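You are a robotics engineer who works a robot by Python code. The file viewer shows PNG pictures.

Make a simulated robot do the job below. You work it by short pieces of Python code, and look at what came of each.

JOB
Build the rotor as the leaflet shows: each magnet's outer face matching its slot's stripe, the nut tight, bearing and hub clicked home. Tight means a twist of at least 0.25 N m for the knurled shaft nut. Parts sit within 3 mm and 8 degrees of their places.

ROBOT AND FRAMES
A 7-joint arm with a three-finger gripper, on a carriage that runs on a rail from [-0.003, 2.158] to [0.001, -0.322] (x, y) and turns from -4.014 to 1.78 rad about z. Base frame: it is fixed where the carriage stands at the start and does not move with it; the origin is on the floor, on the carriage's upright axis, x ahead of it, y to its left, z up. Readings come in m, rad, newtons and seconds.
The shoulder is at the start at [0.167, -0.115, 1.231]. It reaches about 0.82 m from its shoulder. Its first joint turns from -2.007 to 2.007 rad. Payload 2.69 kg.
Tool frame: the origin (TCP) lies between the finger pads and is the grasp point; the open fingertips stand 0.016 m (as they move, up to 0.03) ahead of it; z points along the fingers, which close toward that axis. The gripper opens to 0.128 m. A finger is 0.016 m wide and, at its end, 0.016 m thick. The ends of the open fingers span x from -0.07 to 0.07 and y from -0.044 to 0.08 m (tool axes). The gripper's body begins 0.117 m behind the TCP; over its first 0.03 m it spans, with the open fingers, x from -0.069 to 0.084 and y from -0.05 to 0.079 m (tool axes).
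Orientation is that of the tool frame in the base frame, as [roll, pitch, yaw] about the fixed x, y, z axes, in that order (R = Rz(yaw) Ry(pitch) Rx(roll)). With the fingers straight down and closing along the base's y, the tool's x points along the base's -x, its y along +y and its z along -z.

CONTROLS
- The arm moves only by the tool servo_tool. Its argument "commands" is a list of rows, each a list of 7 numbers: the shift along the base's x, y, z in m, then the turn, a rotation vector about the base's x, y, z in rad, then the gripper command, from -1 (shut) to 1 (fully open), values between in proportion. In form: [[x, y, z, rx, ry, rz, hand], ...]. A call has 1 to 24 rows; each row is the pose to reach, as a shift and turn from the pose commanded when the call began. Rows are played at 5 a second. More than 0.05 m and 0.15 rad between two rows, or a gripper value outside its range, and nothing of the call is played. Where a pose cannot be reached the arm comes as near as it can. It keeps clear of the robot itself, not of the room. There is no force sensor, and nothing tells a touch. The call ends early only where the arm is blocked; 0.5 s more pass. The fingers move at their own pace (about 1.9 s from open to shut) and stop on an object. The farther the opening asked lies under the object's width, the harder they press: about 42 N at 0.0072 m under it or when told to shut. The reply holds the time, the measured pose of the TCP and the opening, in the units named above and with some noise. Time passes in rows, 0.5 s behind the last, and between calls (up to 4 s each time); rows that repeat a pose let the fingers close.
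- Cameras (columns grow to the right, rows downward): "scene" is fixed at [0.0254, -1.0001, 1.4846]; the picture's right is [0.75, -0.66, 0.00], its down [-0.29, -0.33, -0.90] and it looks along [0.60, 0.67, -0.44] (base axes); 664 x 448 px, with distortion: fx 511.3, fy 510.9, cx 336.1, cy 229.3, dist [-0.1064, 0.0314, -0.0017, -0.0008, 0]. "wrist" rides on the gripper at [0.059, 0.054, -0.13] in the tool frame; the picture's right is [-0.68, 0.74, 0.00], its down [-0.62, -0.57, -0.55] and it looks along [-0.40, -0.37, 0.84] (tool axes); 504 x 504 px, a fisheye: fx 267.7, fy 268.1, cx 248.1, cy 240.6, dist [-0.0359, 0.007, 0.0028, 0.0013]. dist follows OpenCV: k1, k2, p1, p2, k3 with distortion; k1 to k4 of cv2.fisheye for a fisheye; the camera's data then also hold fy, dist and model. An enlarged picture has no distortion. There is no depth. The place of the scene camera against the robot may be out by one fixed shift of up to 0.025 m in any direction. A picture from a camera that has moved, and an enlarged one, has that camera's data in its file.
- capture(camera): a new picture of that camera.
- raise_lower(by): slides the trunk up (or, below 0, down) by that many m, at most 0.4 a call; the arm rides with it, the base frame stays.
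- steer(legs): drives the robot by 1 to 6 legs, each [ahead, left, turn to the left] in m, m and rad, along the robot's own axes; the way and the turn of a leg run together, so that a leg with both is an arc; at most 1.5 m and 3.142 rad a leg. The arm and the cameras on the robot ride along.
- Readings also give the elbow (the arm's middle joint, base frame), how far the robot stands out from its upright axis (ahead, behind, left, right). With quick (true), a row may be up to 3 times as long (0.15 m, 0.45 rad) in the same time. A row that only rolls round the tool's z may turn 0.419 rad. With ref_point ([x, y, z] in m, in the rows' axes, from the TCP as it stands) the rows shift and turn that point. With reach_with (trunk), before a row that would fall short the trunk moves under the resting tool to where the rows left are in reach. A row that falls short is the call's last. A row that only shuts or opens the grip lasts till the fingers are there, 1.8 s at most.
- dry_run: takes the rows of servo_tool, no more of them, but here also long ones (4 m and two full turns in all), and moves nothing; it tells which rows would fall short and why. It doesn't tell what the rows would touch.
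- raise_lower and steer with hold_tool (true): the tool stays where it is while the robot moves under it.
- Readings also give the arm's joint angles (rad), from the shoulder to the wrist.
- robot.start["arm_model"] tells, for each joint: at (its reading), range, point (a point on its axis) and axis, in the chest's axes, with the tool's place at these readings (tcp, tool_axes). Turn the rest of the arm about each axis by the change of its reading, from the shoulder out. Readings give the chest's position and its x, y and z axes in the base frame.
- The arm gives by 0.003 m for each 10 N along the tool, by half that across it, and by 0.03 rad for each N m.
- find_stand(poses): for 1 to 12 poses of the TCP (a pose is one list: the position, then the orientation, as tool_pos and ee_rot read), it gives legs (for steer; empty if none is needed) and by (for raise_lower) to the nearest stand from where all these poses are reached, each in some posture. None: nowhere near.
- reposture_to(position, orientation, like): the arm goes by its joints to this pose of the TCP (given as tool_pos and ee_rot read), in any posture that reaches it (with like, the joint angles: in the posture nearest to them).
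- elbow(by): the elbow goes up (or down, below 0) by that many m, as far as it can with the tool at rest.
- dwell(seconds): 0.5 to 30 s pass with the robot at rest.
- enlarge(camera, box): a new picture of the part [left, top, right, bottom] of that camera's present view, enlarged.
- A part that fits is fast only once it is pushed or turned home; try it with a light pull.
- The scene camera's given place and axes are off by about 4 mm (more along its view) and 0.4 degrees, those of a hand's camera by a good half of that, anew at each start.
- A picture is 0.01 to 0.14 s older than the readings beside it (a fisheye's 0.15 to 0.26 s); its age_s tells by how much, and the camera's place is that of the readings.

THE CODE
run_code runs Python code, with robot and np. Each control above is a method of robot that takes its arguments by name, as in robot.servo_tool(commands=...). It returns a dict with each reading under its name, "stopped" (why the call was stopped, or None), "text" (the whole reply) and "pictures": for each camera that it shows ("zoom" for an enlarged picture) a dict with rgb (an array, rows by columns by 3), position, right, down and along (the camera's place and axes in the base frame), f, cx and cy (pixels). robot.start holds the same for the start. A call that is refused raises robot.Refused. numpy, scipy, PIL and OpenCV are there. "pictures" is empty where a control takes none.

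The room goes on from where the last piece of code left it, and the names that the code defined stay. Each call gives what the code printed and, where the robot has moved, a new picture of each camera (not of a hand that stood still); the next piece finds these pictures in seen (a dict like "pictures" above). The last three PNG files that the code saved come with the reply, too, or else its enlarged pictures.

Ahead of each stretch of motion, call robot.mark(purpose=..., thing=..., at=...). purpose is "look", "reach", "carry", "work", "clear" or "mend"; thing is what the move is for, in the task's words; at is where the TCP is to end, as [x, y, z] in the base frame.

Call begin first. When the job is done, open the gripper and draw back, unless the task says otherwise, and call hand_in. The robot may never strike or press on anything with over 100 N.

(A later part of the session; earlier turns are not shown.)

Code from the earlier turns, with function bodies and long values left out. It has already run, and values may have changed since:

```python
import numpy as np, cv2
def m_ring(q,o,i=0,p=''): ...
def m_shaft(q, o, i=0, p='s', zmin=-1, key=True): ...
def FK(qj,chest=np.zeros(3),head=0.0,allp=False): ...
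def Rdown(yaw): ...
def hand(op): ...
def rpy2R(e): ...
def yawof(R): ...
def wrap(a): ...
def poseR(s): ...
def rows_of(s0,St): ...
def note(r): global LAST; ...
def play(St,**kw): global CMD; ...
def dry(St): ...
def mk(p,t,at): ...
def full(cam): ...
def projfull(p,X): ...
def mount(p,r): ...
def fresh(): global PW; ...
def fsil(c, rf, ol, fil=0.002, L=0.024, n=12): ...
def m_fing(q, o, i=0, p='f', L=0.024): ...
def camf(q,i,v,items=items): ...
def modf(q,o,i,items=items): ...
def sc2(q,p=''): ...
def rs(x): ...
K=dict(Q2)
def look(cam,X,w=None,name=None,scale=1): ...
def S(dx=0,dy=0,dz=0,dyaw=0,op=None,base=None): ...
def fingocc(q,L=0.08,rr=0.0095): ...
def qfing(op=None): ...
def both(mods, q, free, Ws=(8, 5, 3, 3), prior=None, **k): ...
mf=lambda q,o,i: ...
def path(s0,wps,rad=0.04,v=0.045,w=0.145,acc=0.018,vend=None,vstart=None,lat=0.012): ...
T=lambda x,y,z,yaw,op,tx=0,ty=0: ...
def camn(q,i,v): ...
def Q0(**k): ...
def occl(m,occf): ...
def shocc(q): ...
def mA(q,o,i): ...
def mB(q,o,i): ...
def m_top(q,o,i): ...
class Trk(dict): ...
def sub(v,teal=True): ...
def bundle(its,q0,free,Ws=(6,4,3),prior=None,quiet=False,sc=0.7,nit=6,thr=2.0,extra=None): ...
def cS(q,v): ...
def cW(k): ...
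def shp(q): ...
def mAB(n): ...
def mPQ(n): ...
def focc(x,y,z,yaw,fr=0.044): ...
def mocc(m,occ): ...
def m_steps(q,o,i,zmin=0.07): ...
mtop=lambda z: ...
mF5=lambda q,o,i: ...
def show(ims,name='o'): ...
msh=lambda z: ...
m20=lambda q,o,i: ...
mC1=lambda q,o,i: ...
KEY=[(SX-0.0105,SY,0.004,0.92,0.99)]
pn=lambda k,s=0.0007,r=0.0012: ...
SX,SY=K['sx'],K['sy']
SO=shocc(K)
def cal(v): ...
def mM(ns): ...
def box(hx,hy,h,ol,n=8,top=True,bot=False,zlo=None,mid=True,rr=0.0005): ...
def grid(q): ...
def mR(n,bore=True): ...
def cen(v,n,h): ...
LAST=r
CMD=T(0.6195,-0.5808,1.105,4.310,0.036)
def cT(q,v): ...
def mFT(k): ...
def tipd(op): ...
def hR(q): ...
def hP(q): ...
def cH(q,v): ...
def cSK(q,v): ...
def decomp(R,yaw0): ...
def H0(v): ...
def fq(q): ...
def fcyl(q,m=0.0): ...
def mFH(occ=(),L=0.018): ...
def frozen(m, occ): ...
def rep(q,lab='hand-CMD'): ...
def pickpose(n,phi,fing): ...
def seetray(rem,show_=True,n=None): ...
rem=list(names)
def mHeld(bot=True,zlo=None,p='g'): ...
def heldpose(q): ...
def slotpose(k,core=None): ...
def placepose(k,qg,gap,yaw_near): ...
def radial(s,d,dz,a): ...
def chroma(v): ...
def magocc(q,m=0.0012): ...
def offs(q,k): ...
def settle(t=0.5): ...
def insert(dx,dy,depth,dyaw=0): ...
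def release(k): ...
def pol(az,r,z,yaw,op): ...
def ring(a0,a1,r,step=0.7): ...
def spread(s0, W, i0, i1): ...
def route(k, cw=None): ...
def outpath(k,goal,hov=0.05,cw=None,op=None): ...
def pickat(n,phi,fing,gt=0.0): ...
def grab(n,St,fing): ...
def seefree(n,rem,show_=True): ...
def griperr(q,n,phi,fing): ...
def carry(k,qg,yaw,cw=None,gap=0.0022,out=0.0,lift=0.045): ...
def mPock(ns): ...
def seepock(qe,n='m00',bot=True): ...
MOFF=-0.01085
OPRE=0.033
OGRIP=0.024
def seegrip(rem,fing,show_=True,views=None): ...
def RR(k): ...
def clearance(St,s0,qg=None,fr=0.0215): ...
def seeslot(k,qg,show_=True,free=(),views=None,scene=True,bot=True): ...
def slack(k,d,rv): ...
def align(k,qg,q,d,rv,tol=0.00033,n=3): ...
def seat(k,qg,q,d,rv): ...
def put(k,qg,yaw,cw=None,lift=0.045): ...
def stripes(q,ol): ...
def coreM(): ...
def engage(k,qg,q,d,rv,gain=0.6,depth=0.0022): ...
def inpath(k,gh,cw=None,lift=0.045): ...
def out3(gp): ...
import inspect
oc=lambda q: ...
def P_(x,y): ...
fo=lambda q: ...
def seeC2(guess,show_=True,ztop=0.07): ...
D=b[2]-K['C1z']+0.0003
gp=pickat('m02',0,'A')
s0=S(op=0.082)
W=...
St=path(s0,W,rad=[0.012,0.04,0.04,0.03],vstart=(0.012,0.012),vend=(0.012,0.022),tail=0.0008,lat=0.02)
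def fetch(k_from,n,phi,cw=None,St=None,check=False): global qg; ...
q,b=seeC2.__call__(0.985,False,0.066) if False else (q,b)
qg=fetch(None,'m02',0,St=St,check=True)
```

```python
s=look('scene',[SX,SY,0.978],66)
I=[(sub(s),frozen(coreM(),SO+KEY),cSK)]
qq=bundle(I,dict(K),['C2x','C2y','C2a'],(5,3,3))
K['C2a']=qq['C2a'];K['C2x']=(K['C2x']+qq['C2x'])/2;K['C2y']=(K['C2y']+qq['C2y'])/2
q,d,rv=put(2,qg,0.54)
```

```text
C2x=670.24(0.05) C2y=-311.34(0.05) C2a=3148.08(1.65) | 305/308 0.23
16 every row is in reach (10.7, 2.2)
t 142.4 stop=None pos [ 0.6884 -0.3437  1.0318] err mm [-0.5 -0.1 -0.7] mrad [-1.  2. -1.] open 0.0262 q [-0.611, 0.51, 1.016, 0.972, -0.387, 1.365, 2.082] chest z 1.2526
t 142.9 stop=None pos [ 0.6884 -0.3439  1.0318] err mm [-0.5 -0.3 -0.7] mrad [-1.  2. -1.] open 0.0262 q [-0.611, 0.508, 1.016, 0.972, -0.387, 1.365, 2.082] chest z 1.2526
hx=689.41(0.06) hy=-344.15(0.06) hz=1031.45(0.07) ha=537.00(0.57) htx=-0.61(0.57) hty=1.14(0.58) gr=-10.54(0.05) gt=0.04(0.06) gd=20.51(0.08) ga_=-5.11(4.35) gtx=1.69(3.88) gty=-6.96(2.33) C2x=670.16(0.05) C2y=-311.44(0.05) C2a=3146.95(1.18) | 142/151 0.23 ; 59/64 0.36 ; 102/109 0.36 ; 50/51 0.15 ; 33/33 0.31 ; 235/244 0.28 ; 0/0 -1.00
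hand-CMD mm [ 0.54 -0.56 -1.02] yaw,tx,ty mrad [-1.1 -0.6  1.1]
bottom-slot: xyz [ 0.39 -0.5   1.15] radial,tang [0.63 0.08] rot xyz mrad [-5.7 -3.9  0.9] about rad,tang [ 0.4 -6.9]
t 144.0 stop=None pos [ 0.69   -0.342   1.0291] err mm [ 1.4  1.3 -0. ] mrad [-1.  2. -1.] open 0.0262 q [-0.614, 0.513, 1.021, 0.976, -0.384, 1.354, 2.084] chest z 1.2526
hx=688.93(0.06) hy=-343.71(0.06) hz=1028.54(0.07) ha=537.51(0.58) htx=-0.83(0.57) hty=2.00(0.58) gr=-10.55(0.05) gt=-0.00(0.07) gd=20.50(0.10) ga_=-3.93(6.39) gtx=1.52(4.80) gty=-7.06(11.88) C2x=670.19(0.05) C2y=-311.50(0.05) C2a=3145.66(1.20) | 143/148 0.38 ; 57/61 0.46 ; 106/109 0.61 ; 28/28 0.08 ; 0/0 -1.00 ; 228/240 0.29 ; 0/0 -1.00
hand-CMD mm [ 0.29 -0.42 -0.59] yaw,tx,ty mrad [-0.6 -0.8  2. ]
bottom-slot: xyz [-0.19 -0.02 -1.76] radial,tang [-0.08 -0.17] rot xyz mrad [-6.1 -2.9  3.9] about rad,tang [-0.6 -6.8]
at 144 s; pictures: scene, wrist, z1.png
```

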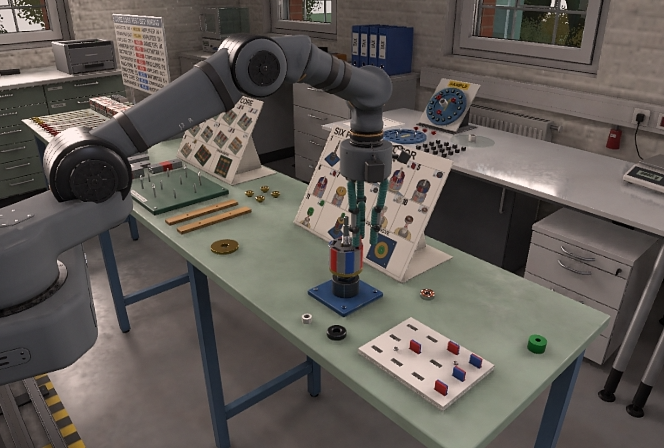

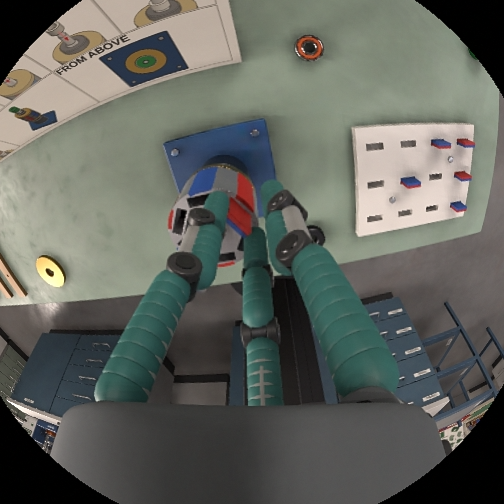

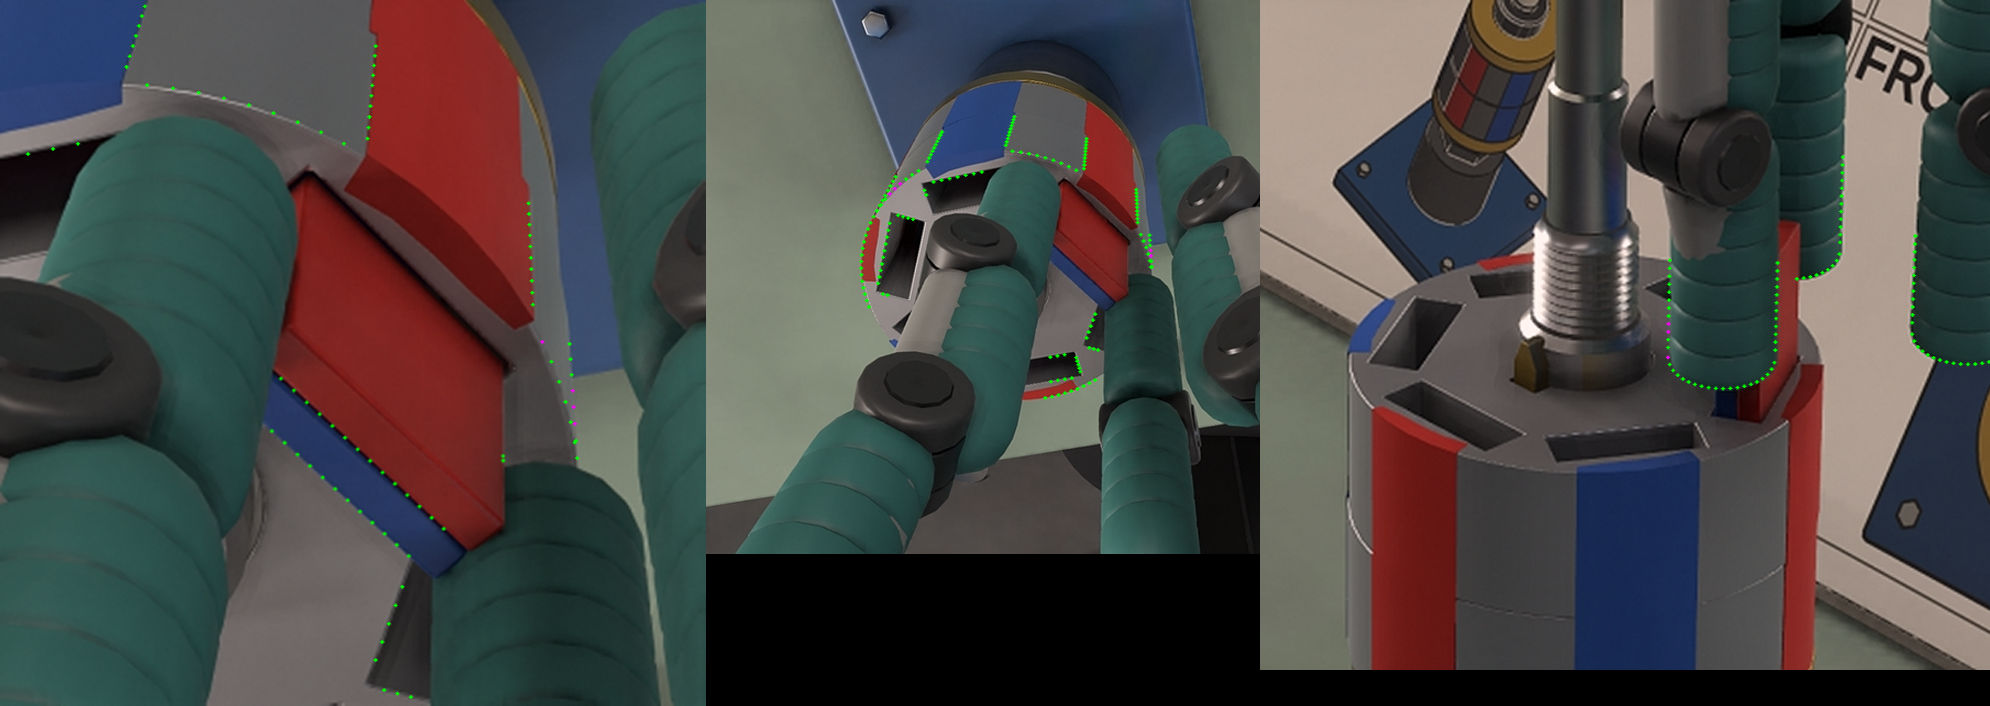

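```python
seat(2,qg,q,d,rv)
K.update(C2x=q['C2x'],C2y=q['C2y'],C2a=q['C2a'])
```

```text
t 145.0 stop=None pos [ 0.6895 -0.3442  1.0205] err mm [ 0.8 -0.9  1.1] mrad [-2.  4. -1.] open 0.0262 q [-0.621, 0.52, 1.038, 0.979, -0.375, 1.328, 2.094] chest z 1.2526
hx=689.02(0.07) hy=-343.38(0.06) hz=1018.92(0.07) ha=536.76(0.57) htx=-2.11(0.58) hty=2.72(0.59) gr=-10.53(0.05) gt=-0.00(0.07) gd=20.49(0.10) ga_=-3.75(6.22) gtx=1.49(4.76) gty=-8.72(11.44) C2x=670.17(0.05) C2y=-311.46(0.05) C2a=3147.20(1.26) | 121/124 0.31 ; 36/40 0.55 ; 99/109 0.44 ; 28/28 0.09 ; 2/2 0.72 ; 211/218 0.26 ; 0/0 -1.00
hand-CMD mm [ 0.28 -0.1  -0.47] yaw,tx,ty mrad [-1.3 -2.1  2.7]
bottom-slot: xyz [ -0.12   0.14 -11.37] radial,tang [-0.18 -0.03] rot xyz mrad [-8.9 -3.   1.8] about rad,tang [-1.9 -9.2]
t 145.6 stop=None pos [ 0.6896 -0.3439  1.0204] err mm [ 0.9 -0.6  1. ] mrad [-2.  4. -1.] open 0.0327 q [-0.621, 0.52, 1.038, 0.979, -0.375, 1.328, 2.094] chest z 1.2526
at 146 s; pictures: scene, wrist, z2.png
```

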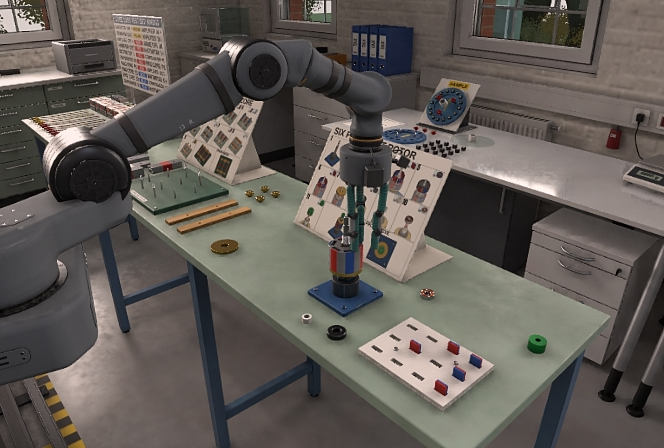

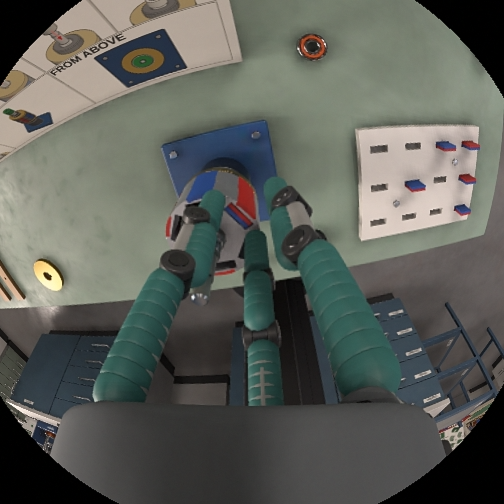

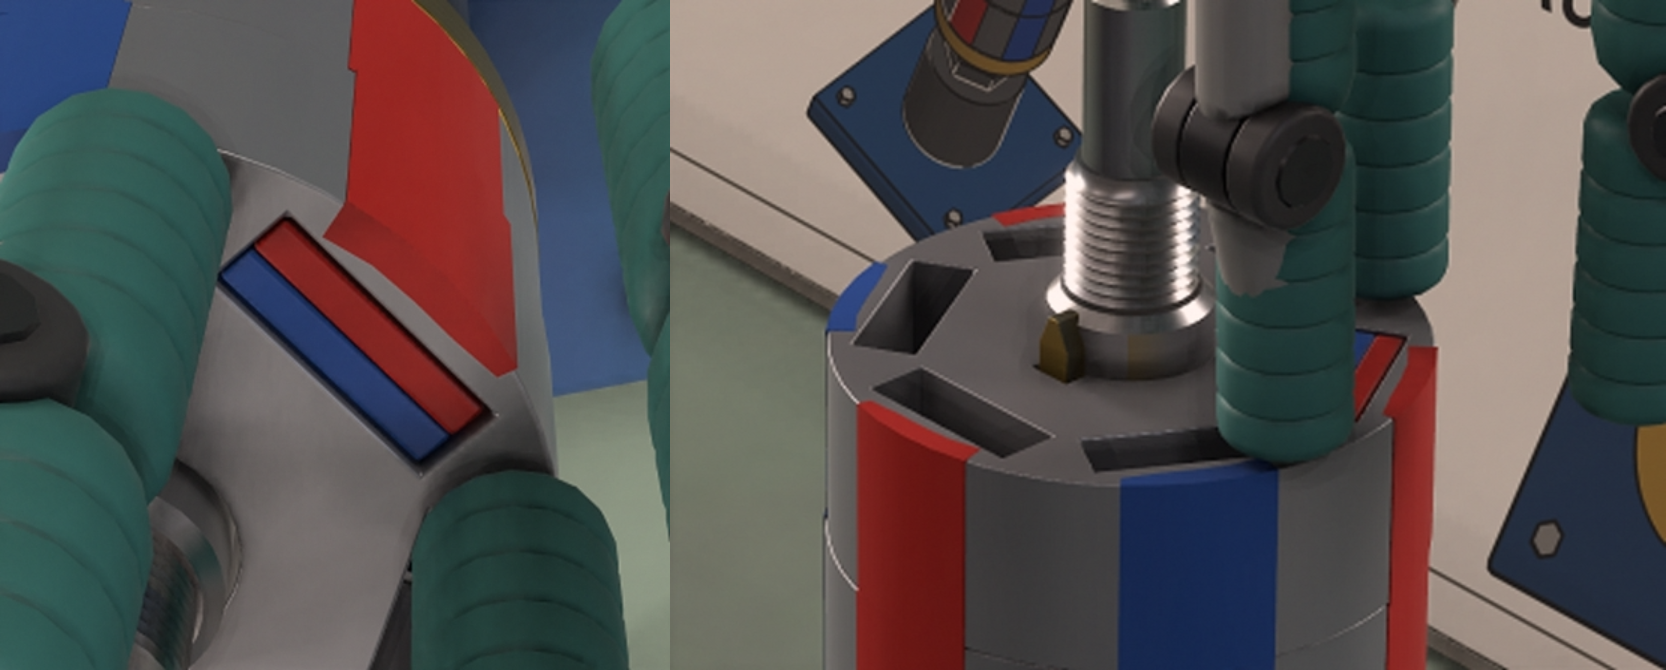

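```python
BIAS=np.array([0.0004,-0.0003,-0.0006]);print(BIAS)
qg=fetch(2,'m11',0)
```

```text
[ 0.0004 -0.0003 -0.0006]
14 every row is in reach (12.3, 4.0)
t 149.1 stop=None pos [ 0.6408 -0.5459  0.9108] err mm [-0.  -0.3  1.6] mrad [ 4. -1. -4.] open 0.0264 q [-0.297, 0.539, 1.225, 1.066, -0.26, 0.991, 0.822] chest z 1.253
hx=640.39(0.08) hy=-545.90(0.08) hz=909.73(0.12) ha=1571.12(0.57) htx=2.92(0.59) hty=-0.21(0.60) td=31.11(0.08) fr=21.59(0.03) gr=-9.81(0.05) gt=0.01(0.20) gd=22.28(0.09) ga_=0.42(7.45) gtx=-3.74(10.35) gty=2.96(13.05) | 88/88 0.13 ; 73/76 0.43 ; 69/79 0.42 ; 35/35 0.13 ; 31/31 0.16
hand-CMD mm [-0.42 -0.33  0.53] yaw,tx,ty mrad [-3.7  2.9 -0.2]
at 149 s; pictures: scene, wrist, z1.png
```

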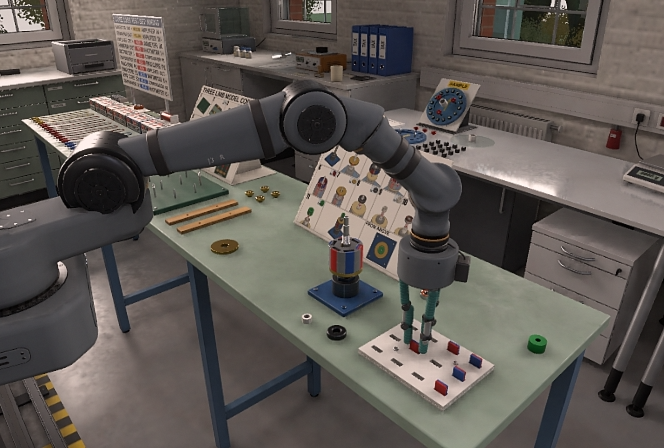

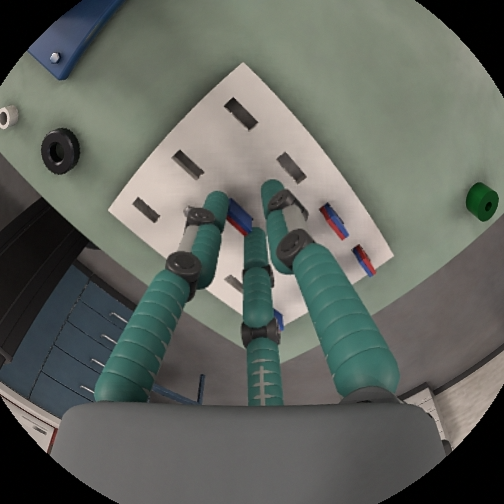

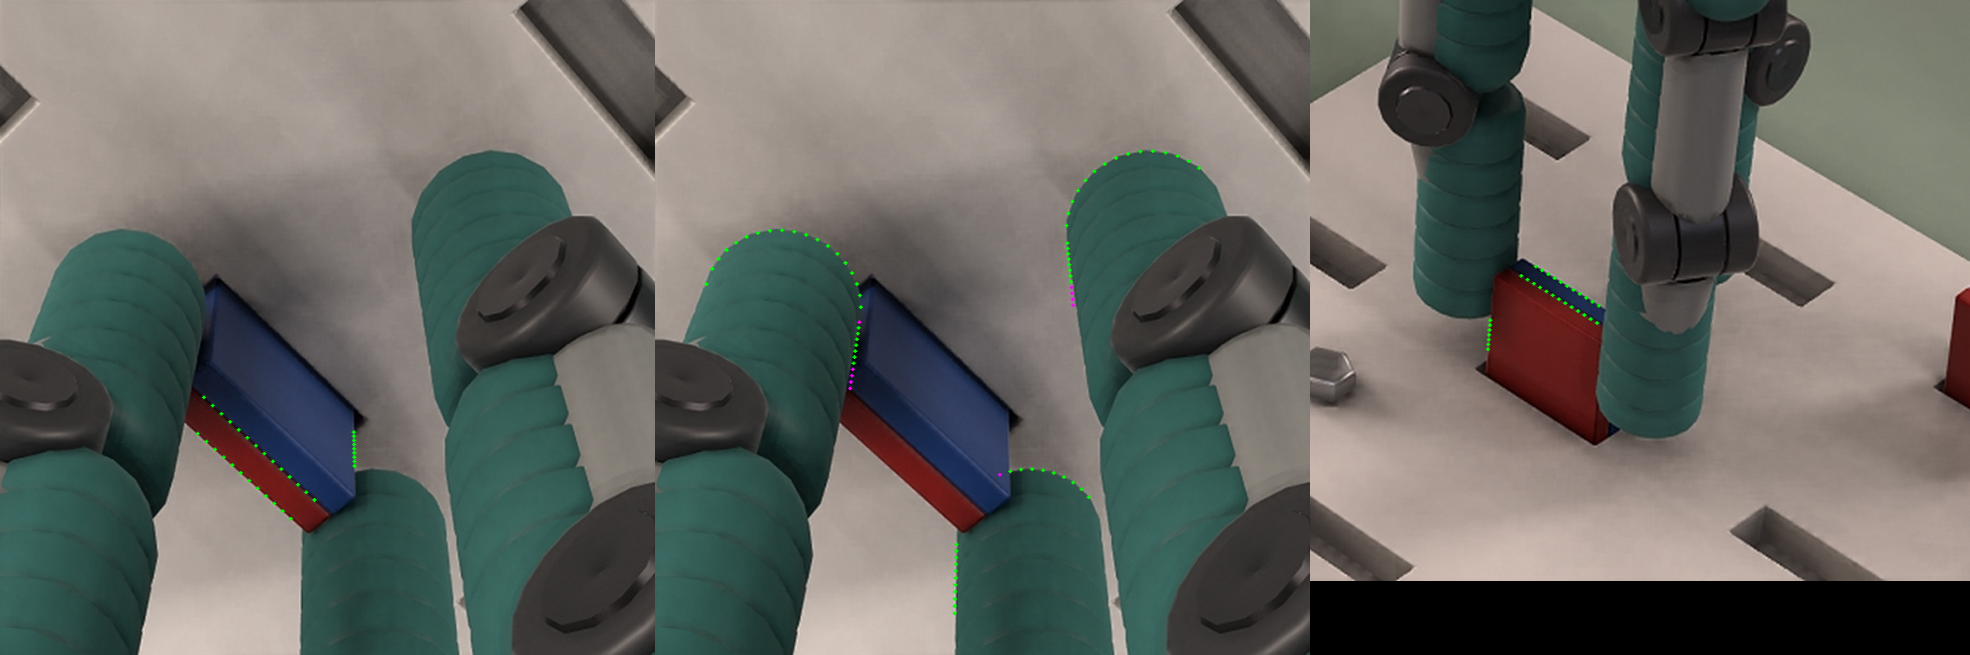

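```python
BIAS=np.array([0.0004,-0.0003,-0.0003])
q,d,rv=put(3,qg,1.58)
```

```text
14 every row is in reach (10.3, 2.3)
t 152.0 stop=None pos [ 0.7063 -0.3122  1.0345] err mm [-0.3 -1.1  0.1] mrad [-3.  1. -0.] open 0.0264 q [-0.459, 0.243, 1.044, 0.902, -0.408, 1.414, 1.14] chest z 1.253
t 152.5 stop=None pos [ 0.7064 -0.3121  1.0347] err mm [-0.2 -1.   0.3] mrad [-3.  1. -0.] open 0.0264 q [-0.459, 0.241, 1.045, 0.899, -0.408, 1.417, 1.14] chest z 1.253
hx=707.38(0.06) hy=-311.17(0.06) hz=1034.00(0.07) ha=1576.22(0.57) htx=-3.27(0.58) hty=-0.41(0.58) gr=-9.64(0.04) gt=0.05(0.06) gd=22.24(0.06) ga_=1.57(4.50) gtx=-0.62(3.66) gty=-0.75(2.45) C2x=670.10(0.05) C2y=-311.46(0.05) C2a=3148.13(1.13) | 128/147 0.44 ; 48/57 0.38 ; 75/80 0.43 ; 51/53 0.12 ; 58/58 0.24 ; 244/250 0.30 ; 0/0 -1.00
hand-CMD mm [ 0.82 -0.11 -0.37] yaw,tx,ty mrad [-0.3 -3.3 -0.4]
bottom-slot: xyz [ 0.72 -0.05  1.95] radial,tang [ 0.72 -0.05] rot xyz mrad [-3.9 -1.2 -1.6] about rad,tang [-3.9 -1.1]
t 153.6 stop=None pos [ 0.7061 -0.3108  1.0302] err mm [-0.   0.2 -0. ] mrad [-1.  1. -0.] open 0.0264 q [-0.463, 0.248, 1.047, 0.913, -0.4, 1.396, 1.145] chest z 1.253
hx=706.42(0.06) hy=-311.60(0.06) hz=1029.93(0.07) ha=1575.86(0.57) htx=-1.82(0.58) hty=-0.63(0.58) gr=-9.63(0.04) gt=0.00(0.07) gd=22.24(0.07) ga_=2.14(5.87) gtx=-0.53(4.58) gty=3.89(10.77) C2x=670.15(0.05) C2y=-311.48(0.05) C2a=3146.91(1.17) | 129/142 0.22 ; 45/54 0.31 ; 77/80 0.39 ; 32/32 0.09 ; 24/24 0.25 ; 241/245 0.30 ; 0/0 -1.00
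hand-CMD mm [ 0.3  -0.57 -0.29] yaw,tx,ty mrad [-0.6 -1.8 -0.6]
bottom-slot: xyz [-0.38 -0.39 -2.11] radial,tang [-0.38 -0.39] rot xyz mrad [-2.4  3.3 -0.2] about rad,tang [-2.3  3.3]
at 154 s; pictures: scene, wrist, z1.png
```

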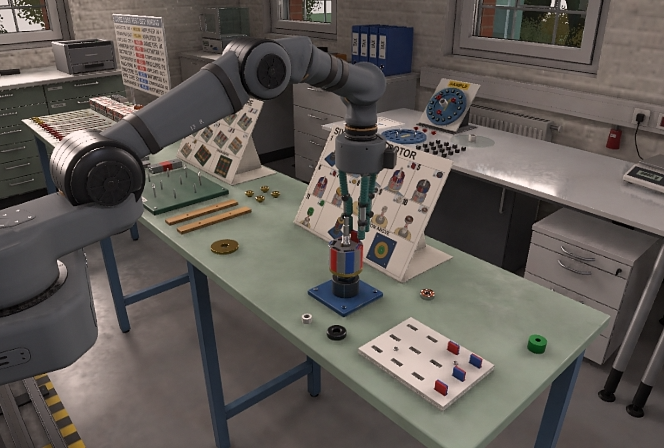

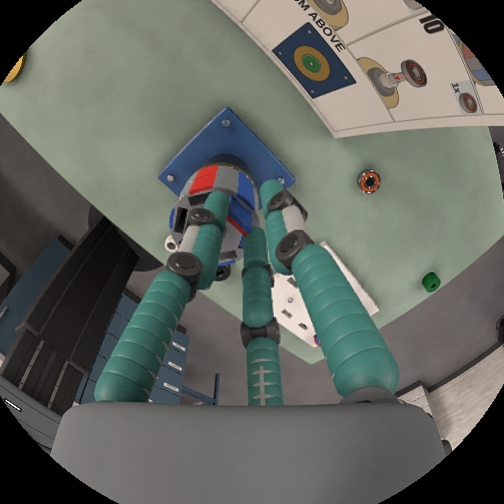

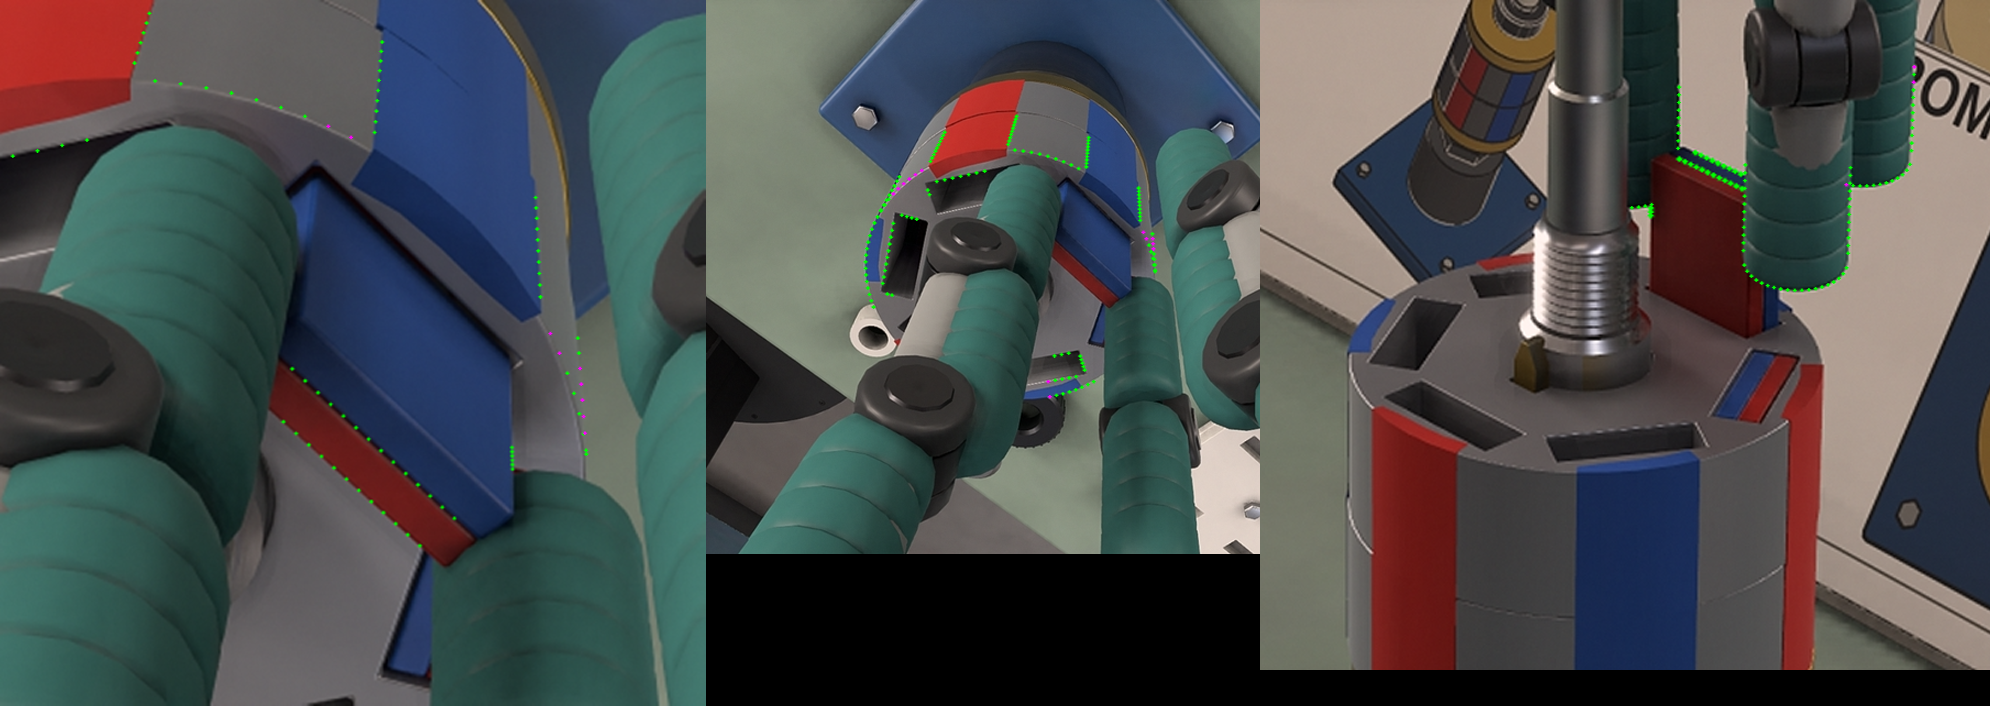

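```python
seat(3,qg,q,d,rv)
```

```text
t 154.8 stop=None pos [ 0.7071 -0.3102  1.0197] err mm [ 0.8  0.6 -1.1] mrad [-3.  1. -0.] open 0.0264 q [-0.468, 0.251, 1.066, 0.916, -0.391, 1.368, 1.155] chest z 1.253
hx=707.15(0.08) hy=-310.74(0.08) hz=1019.81(0.08) ha=1576.50(0.57) htx=-3.81(0.59) hty=-0.17(0.59) gr=-9.62(0.04) gt=-0.02(0.07) gd=22.20(0.07) ga_=3.45(5.42) gtx=-1.26(4.58) gty=1.75(10.64) C2x=670.14(0.05) C2y=-311.49(0.05) C2a=3147.85(1.16) | 103/114 0.19 ; 24/36 0.25 ; 78/78 0.39 ; 32/32 0.10 ; 32/32 0.15 ; 233/236 0.27 ; 0/0 -1.00
hand-CMD mm [ 0.83  0.1  -1.02] yaw,tx,ty mrad [ 0.  -3.8 -0.2]
bottom-slot: xyz [  0.41   0.31 -12.18] radial,tang [0.41 0.31] rot xyz mrad [-5.1  1.6  0.8] about rad,tang [-5.1  1.6]
t 155.4 stop=None pos [ 0.7071 -0.3102  1.0196] err mm [ 0.8  0.6 -1.2] mrad [-3.  1. -0.] open 0.0322 q [-0.468, 0.251, 1.066, 0.916, -0.391, 1.368, 1.155] chest z 1.253
at 155 s; pictures: scene, wrist, z2.png
```

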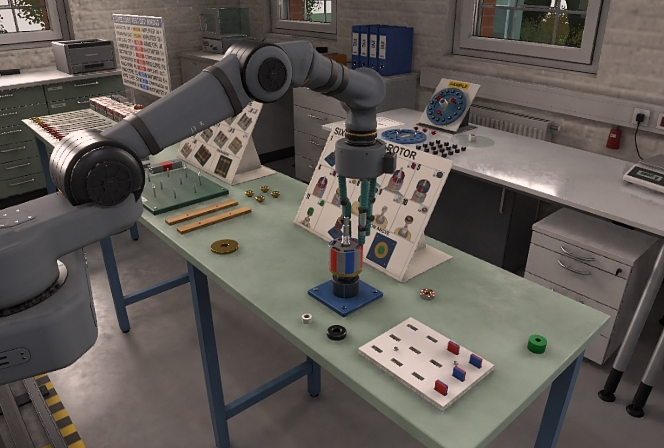

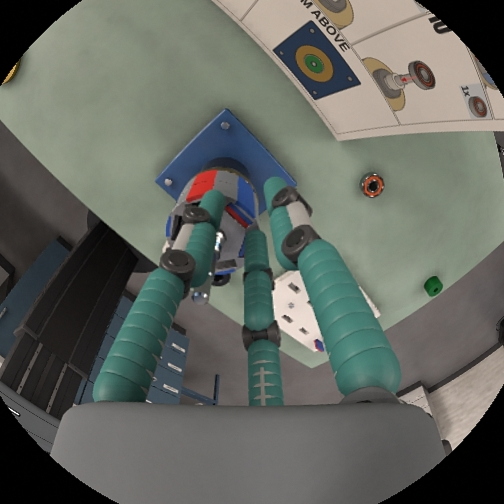

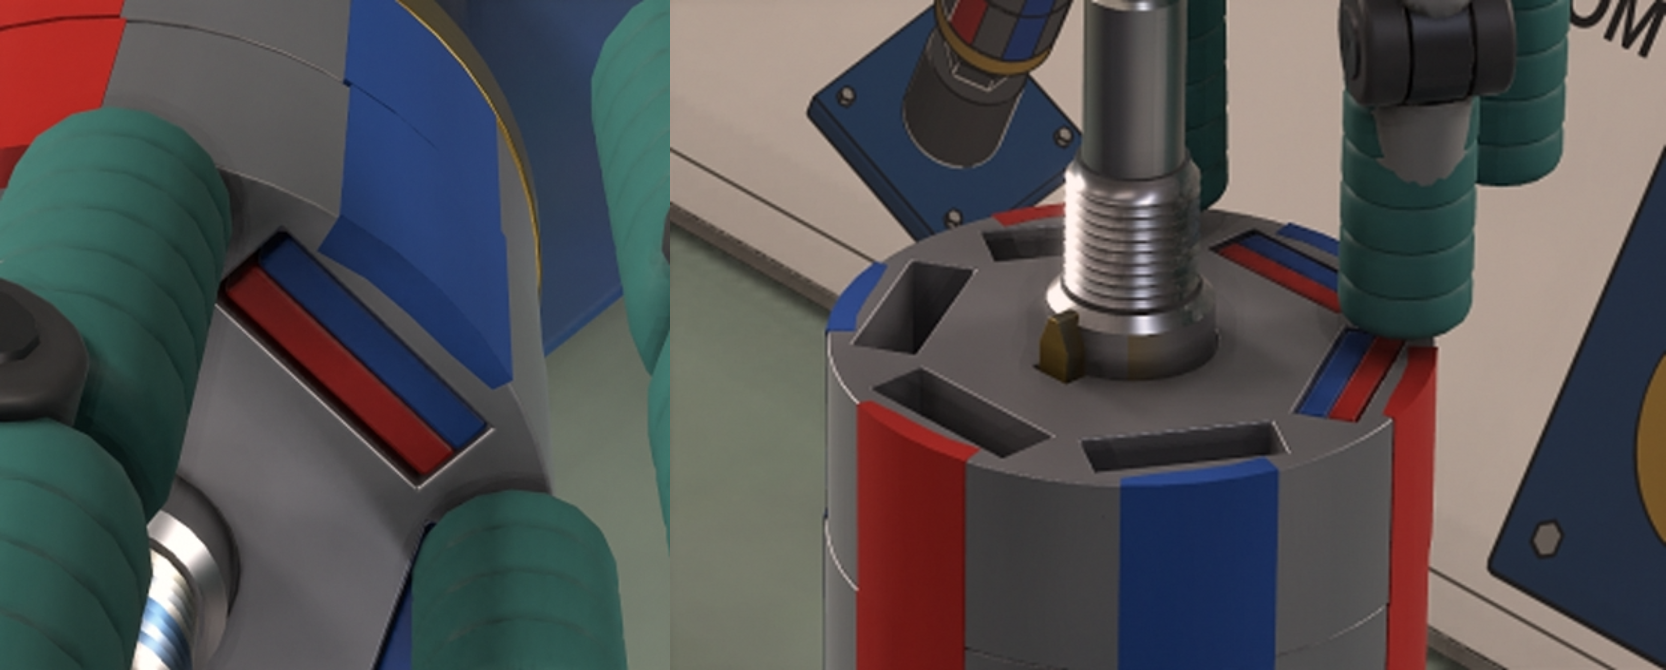

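```python
gp=pickat('m13',0,'A');gp[3]+=0.002
print({n:(round(K[n+'x'],4),round(K[n+'y'],4)) for n in rem},gp)
qg=fetch(3,'m13',0,St=out3(gp),check=True)
```

```text
{'m03': (np.float64(0.5805), np.float64(-0.6457)), 'm13': (np.float64(0.6303), np.float64(-0.6457)), 'm22': (np.float64(0.6802), np.float64(-0.5958)), 'm23': (np.float64(0.6802), np.float64(-0.6457))} [ 0.6407 -0.6454  0.9089  1.5748  0.      0.      0.033 ]
15 every row is in reach (11.5, 5.4)
t 158.8 stop=None pos [ 0.6404 -0.6454  0.9082] err mm [-0.3  0.  -0.7] mrad [-1.  4. -3.] open 0.0322 q [0.021, 0.302, 1.389, 0.681, -0.354, 1.264, 0.658] chest z 1.2516
t 159.3 stop=None pos [ 0.6405 -0.6454  0.9084] err mm [-0.2  0.  -0.5] mrad [-1.  4. -3.] open 0.0322 q [0.019, 0.304, 1.389, 0.682, -0.353, 1.264, 0.658] chest z 1.2516
hx=640.18(0.06) hy=-645.34(0.05) hz=907.84(0.10) ha=1572.80(0.56) htx=-0.73(0.59) hty=2.54(0.60) td=31.45(0.07) fr=24.23(0.03) m13x=630.35(0.08) m13y=-645.80(0.08) m13a=-1.16(4.88) m13tx=0.15(4.41) m13ty=0.81(4.64) | 75/77 0.32 ; 90/94 0.34 ; 60/74 0.55 ; 41/42 0.20 ; 27/27 0.15
hand-CMD mm [-0.57  0.06 -1.06] yaw,tx,ty mrad [-2.  -0.7  2.5]
to go mm [ 1.09 -0.44] yaw mrad -1.1
t 159.9 stop=None pos [ 0.6405 -0.6454  0.9083] err mm [-0.2  0.  -0.6] mrad [-1.  4. -3.] open 0.0267 q [0.019, 0.304, 1.389, 0.682, -0.353, 1.264, 0.658] chest z 1.2516
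hx=640.23(0.07) hy=-645.23(0.06) hz=907.80(0.12) ha=1572.91(0.56) htx=-0.83(0.59) hty=2.54(0.60) td=31.10(0.08) fr=21.65(0.03) gr=-9.42(0.05) gt=-0.01(0.15) gd=20.36(0.09) ga_=2.34(7.21) gtx=0.16(9.36) gty=3.76(11.13) | 82/84 0.31 ; 82/82 0.30 ; 73/79 0.40 ; 36/36 0.10 ; 32/32 0.12
hand-CMD mm [-0.52  0.17 -1.1 ] yaw,tx,ty mrad [-1.9 -0.8  2.5]
at 160 s; pictures: scene, wrist, z1.png
```

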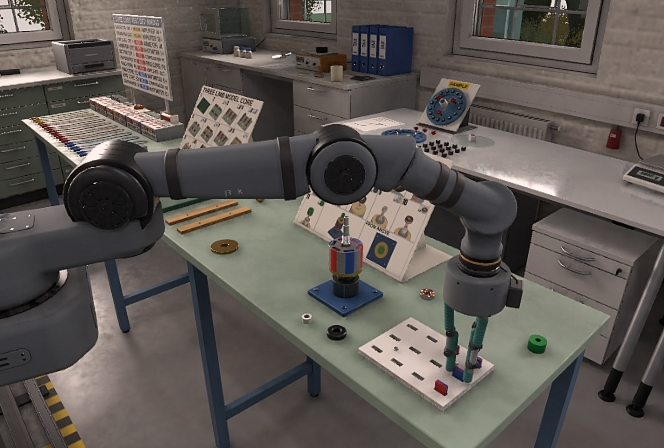

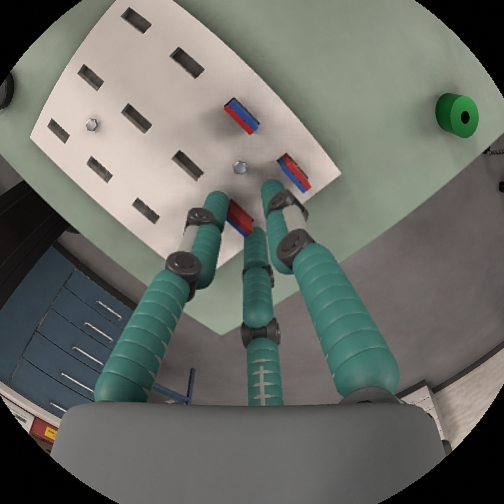

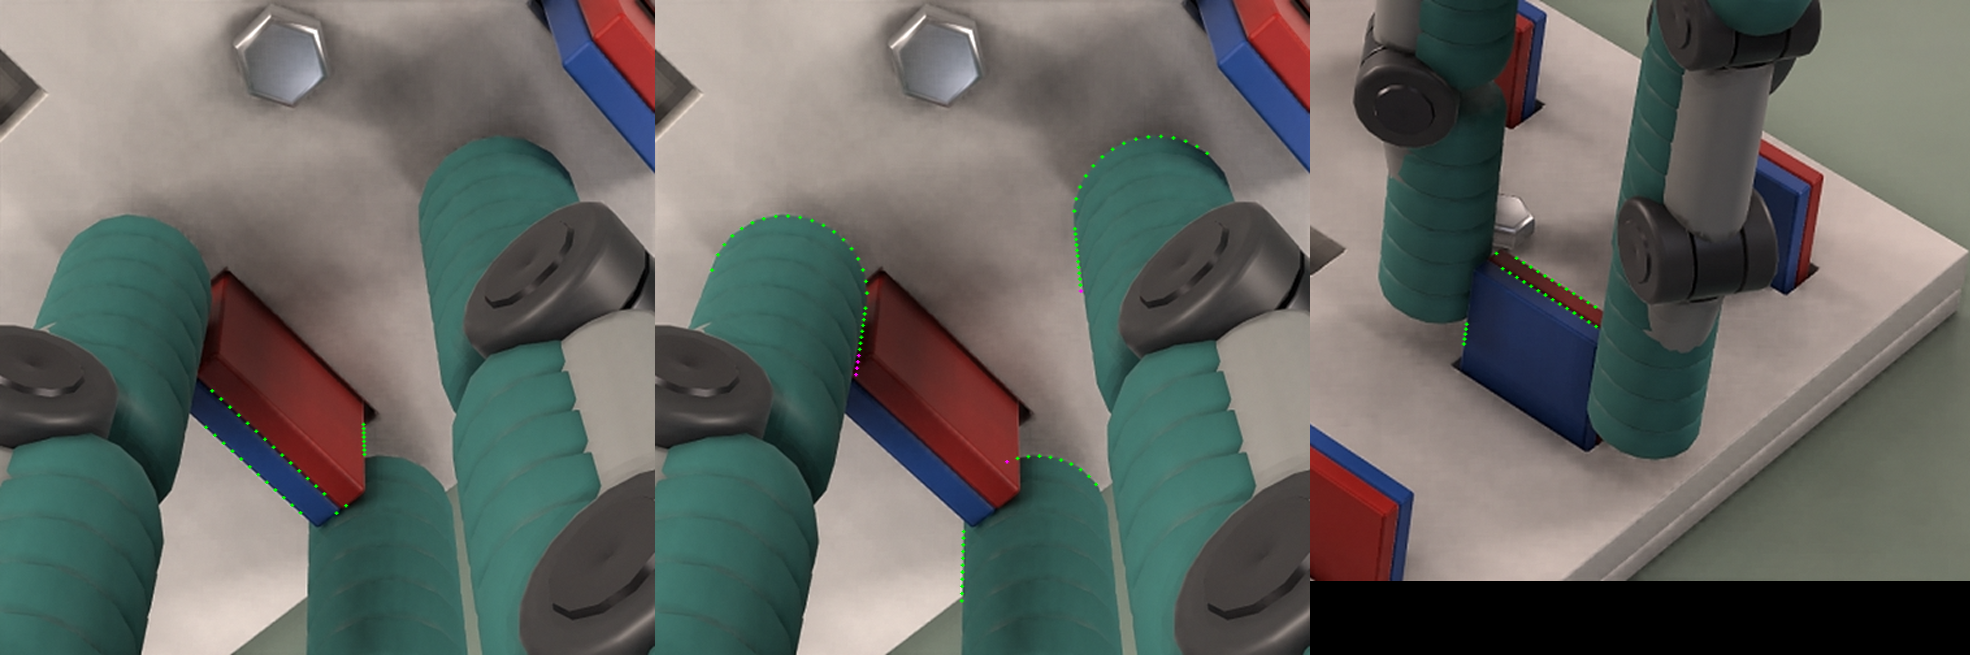

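```python
VH2=look('wrist',np.array([0.8190,-0.6924,0.868]),70);QG_VH2=dict(qg)
gh=placepose(4,qg,0.0022,2.63);gh[:3]-=BIAS;a=slotpose(4)[1];z=gh[2]+0.011
W=[S(dz=0.045),T(SX+0.047,SY-0.06,z+0.002,np.radians(92),OGRIP),pol(0,0.049,z,np.radians(100),OGRIP),pol(np.radians(32),0.05,z,np.radians(128),OGRIP),pol(a,0.047,z-0.003,gh[3],OGRIP),radial(gh,0.002,0.003,a),gh.copy()]
St=path(CMD,W,rad=[0.025,0.03,0.015,0.012,0.008,0.003],vstart=(0.012,0.008),vend=(0.012,0.02),tail=0.0004,lat=0.02)
print(len(St),dry(St),clearance(St,CMD,qg));print(np.round(St,4))
W=[S(dz=0.045),T(gh[0]-0.01,gh[1]-0.10,1.112,gh[3]-0.25,OGRIP),T(gh[0],gh[1],1.112,gh[3],OGRIP),gh.copy()]
St2=path(CMD,W,rad=[0.025,0.04,0.02],vstart=(0.012,0.008),vend=(0.012,0.012),tail=0.0004,lat=0.02)
print(len(St2),dry(St2),clearance(St2,CMD,qg))
```

```text
22 every row is in reach (10.5, 2.5)
[[ 0.6407 -0.6454  0.9172  1.5748  0.      0.      0.024 ]
 [ 0.641  -0.6446  0.9377  1.5749  0.      0.      0.024 ]
 [ 0.6445 -0.632   0.957   1.5764  0.      0.      0.024 ]
 [ 0.6529 -0.6017  0.9685  1.5798  0.      0.      0.024 ]
 [ 0.6641 -0.5616  0.9819  1.5843  0.      0.      0.024 ]
 [ 0.6754 -0.5213  0.9954  1.5888  0.      0.      0.024 ]
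 [ 0.6866 -0.4811  1.0089  1.5933  0.      0.      0.024 ]
 [ 0.6978 -0.4408  1.0223  1.5979  0.      0.      0.024 ]
 [ 0.7091 -0.4006  1.0358  1.6024  0.      0.      0.024 ]
 [ 0.7171 -0.3593  1.0443  1.6389  0.      0.      0.024 ]
 [ 0.7188 -0.3259  1.0442  1.7109  0.      0.      0.024 ]
 [ 0.7178 -0.3071  1.0437  1.8472  0.      0.      0.024 ]
 [ 0.716  -0.2979  1.0437  1.9887  0.      0.      0.024 ]
 [ 0.7136 -0.2905  1.0436  2.1301  0.      0.      0.024 ]
 [ 0.7097 -0.2838  1.0431  2.2716  0.      0.      0.024 ]
 [ 0.7039 -0.278   1.0423  2.413   0.      0.      0.024 ]
 [ 0.6981 -0.2738  1.0413  2.5292  0.      0.      0.024 ]
 [ 0.6946 -0.2725  1.0403  2.5904  0.      0.      0.024 ]
 [ 0.6912 -0.2743  1.0381  2.6218  0.      0.      0.024 ]
 [ 0.6887 -0.2782  1.0348  2.6218  0.      0.      0.024 ]
 [ 0.6881 -0.2793  1.0332  2.6218  0.      0.      0.024 ]
 [ 0.6879 -0.2796  1.0327  2.6218  0.      0.      0.024 ]]
19 every row is in reach (7.7, 2.5)
at 160 s; pictures: scene, wrist, 620_zoom.png
```

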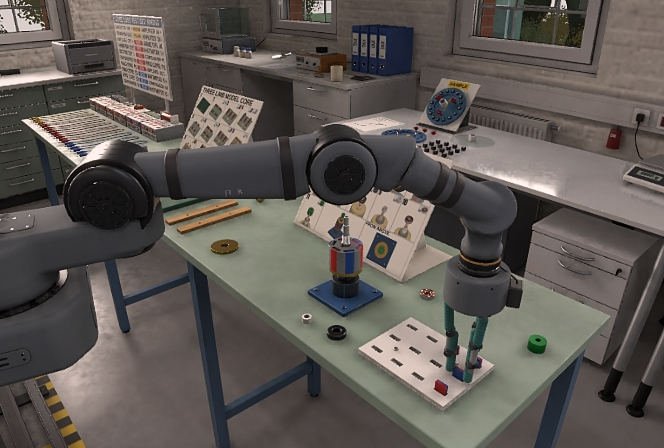

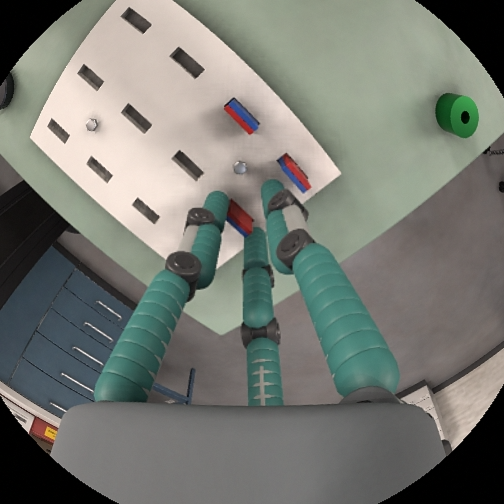

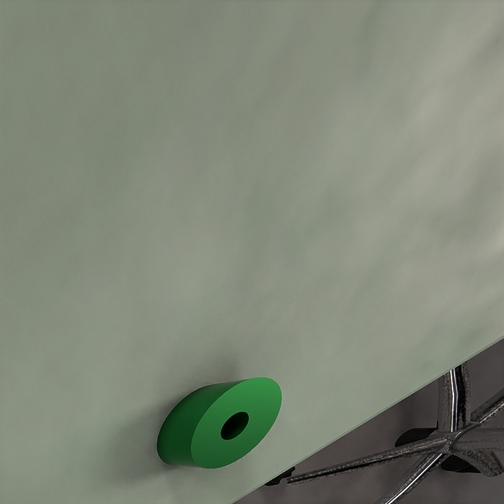

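```python
def inover(k,gh,cw=None,lift=0.045,zt=1.12):
    u=gh[:2]-CMD[:2];u/=np.linalg.norm(u);p=gh[:2]-u*0.105
    W=[S(dz=lift),T(p[0],p[1],zt,0,OGRIP),T(gh[0],gh[1],zt,gh[3],OGRIP),gh.copy()]
    W=spread(CMD,W,0,2)
    return path(CMD,W,rad=[0.025,0.05,0.022],vstart=(0.012,0.008),vend=(0.012,0.014),tail=0.0004,lat=0.02)
def outover(gp,zt=1.10):
    u=gp[:2]-CMD[:2];u/=np.linalg.norm(u);p=CMD[:2]+u*0.10
    W=[T(CMD[0],CMD[1],zt,CMD[3],OPRE),T(p[0],p[1],zt,0,OPRE),S(dz=0.05,base=gp),gp]
    W=spread(CMD,W,0,2)
    return path(CMD,W,rad=[0.02,0.05,0.03],vstart=(0.014,0.008),vend=(0.012,0.022),tail=0.0008,lat=0.02)
inpath_low=inpath
def inpath(k,gh,cw=None,lift=0.045): return inover(k,gh,cw,lift) if k in(4,5) else inpath_low(k,gh,cw,lift)
St=inover(4,gh);print(len(St),clearance(St,CMD,qg))
assert clearance(St,CMD,qg)[0]>8
q,d,rv=put(4,qg,2.63)
```

```text
19 (8.9, 2.5)
19 every row is in reach (8.9, 2.3)
t 163.9 stop=None pos [ 0.6884 -0.2786  1.0326] err mm [0.5 1.  0.1] mrad [ 0.  2. -2.] open 0.0267 q [-0.386, 0.08, 0.948, 1.11, -0.358, 1.279, 0.232] chest z 1.2516
t 164.4 stop=None pos [ 0.6883 -0.2787  1.0328] err mm [0.4 0.9 0.3] mrad [ 0.  2. -2.] open 0.0267 q [-0.386, 0.082, 0.946, 1.11, -0.358, 1.279, 0.232] chest z 1.2516
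hx=688.29(0.06) hy=-279.87(0.06) hz=1032.39(0.07) ha=2619.68(0.57) htx=0.29(0.59) hty=2.27(0.58) gr=-9.27(0.04) gt=0.01(0.06) gd=20.30(0.07) ga_=2.16(4.78) gtx=2.16(3.53) gty=-3.39(2.43) C2x=670.16(0.05) C2y=-311.48(0.06) C2a=3146.65(1.19) | 113/131 0.23 ; 52/56 0.35 ; 79/83 0.52 ; 53/53 0.20 ; 25/25 0.32 ; 235/238 0.31 ; 0/0 -1.00
hand-CMD mm [ 0.42 -0.23 -0.07] yaw,tx,ty mrad [-2.1  0.3  2.3]
bottom-slot: xyz [0.01 0.29 2.3 ] radial,tang [0.26 0.14] rot xyz mrad [ 4.3  2.5 -3.3] about rad,tang [ 4.3 -2.5]
t 165.5 stop=None pos [ 0.688  -0.2788  1.0302] err mm [0.1 1.  2.2] mrad [ 0.  2. -2.] open 0.0267 q [-0.44, 0.154, 0.956, 1.105, -0.354, 1.272, 0.216] chest z 1.2513
hx=688.34(0.07) hy=-280.25(0.07) hz=1028.43(0.07) ha=2620.22(0.58) htx=-0.05(0.59) hty=1.40(0.58) gr=-9.24(0.05) gt=0.01(0.07) gd=20.29(0.08) ga_=1.59(6.15) gtx=3.02(4.70) gty=3.68(11.34) C2x=670.13(0.05) C2y=-311.50(0.06) C2a=3147.21(1.25) | 109/129 0.36 ; 45/54 0.38 ; 76/82 0.53 ; 31/31 0.17 ; 6/6 0.17 ; 234/235 0.32 ; 0/0 -1.00
hand-CMD mm [ 0.48 -0.43  0.47] yaw,tx,ty mrad [-1.5 -0.1  1.4]
bottom-slot: xyz [ 0.06 -0.21 -1.66] radial,tang [-0.15 -0.16] rot xyz mrad [-1.8  5.8 -3.8] about rad,tang [4.2 4.4]
at 166 s; pictures: scene, wrist, z1.png
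```

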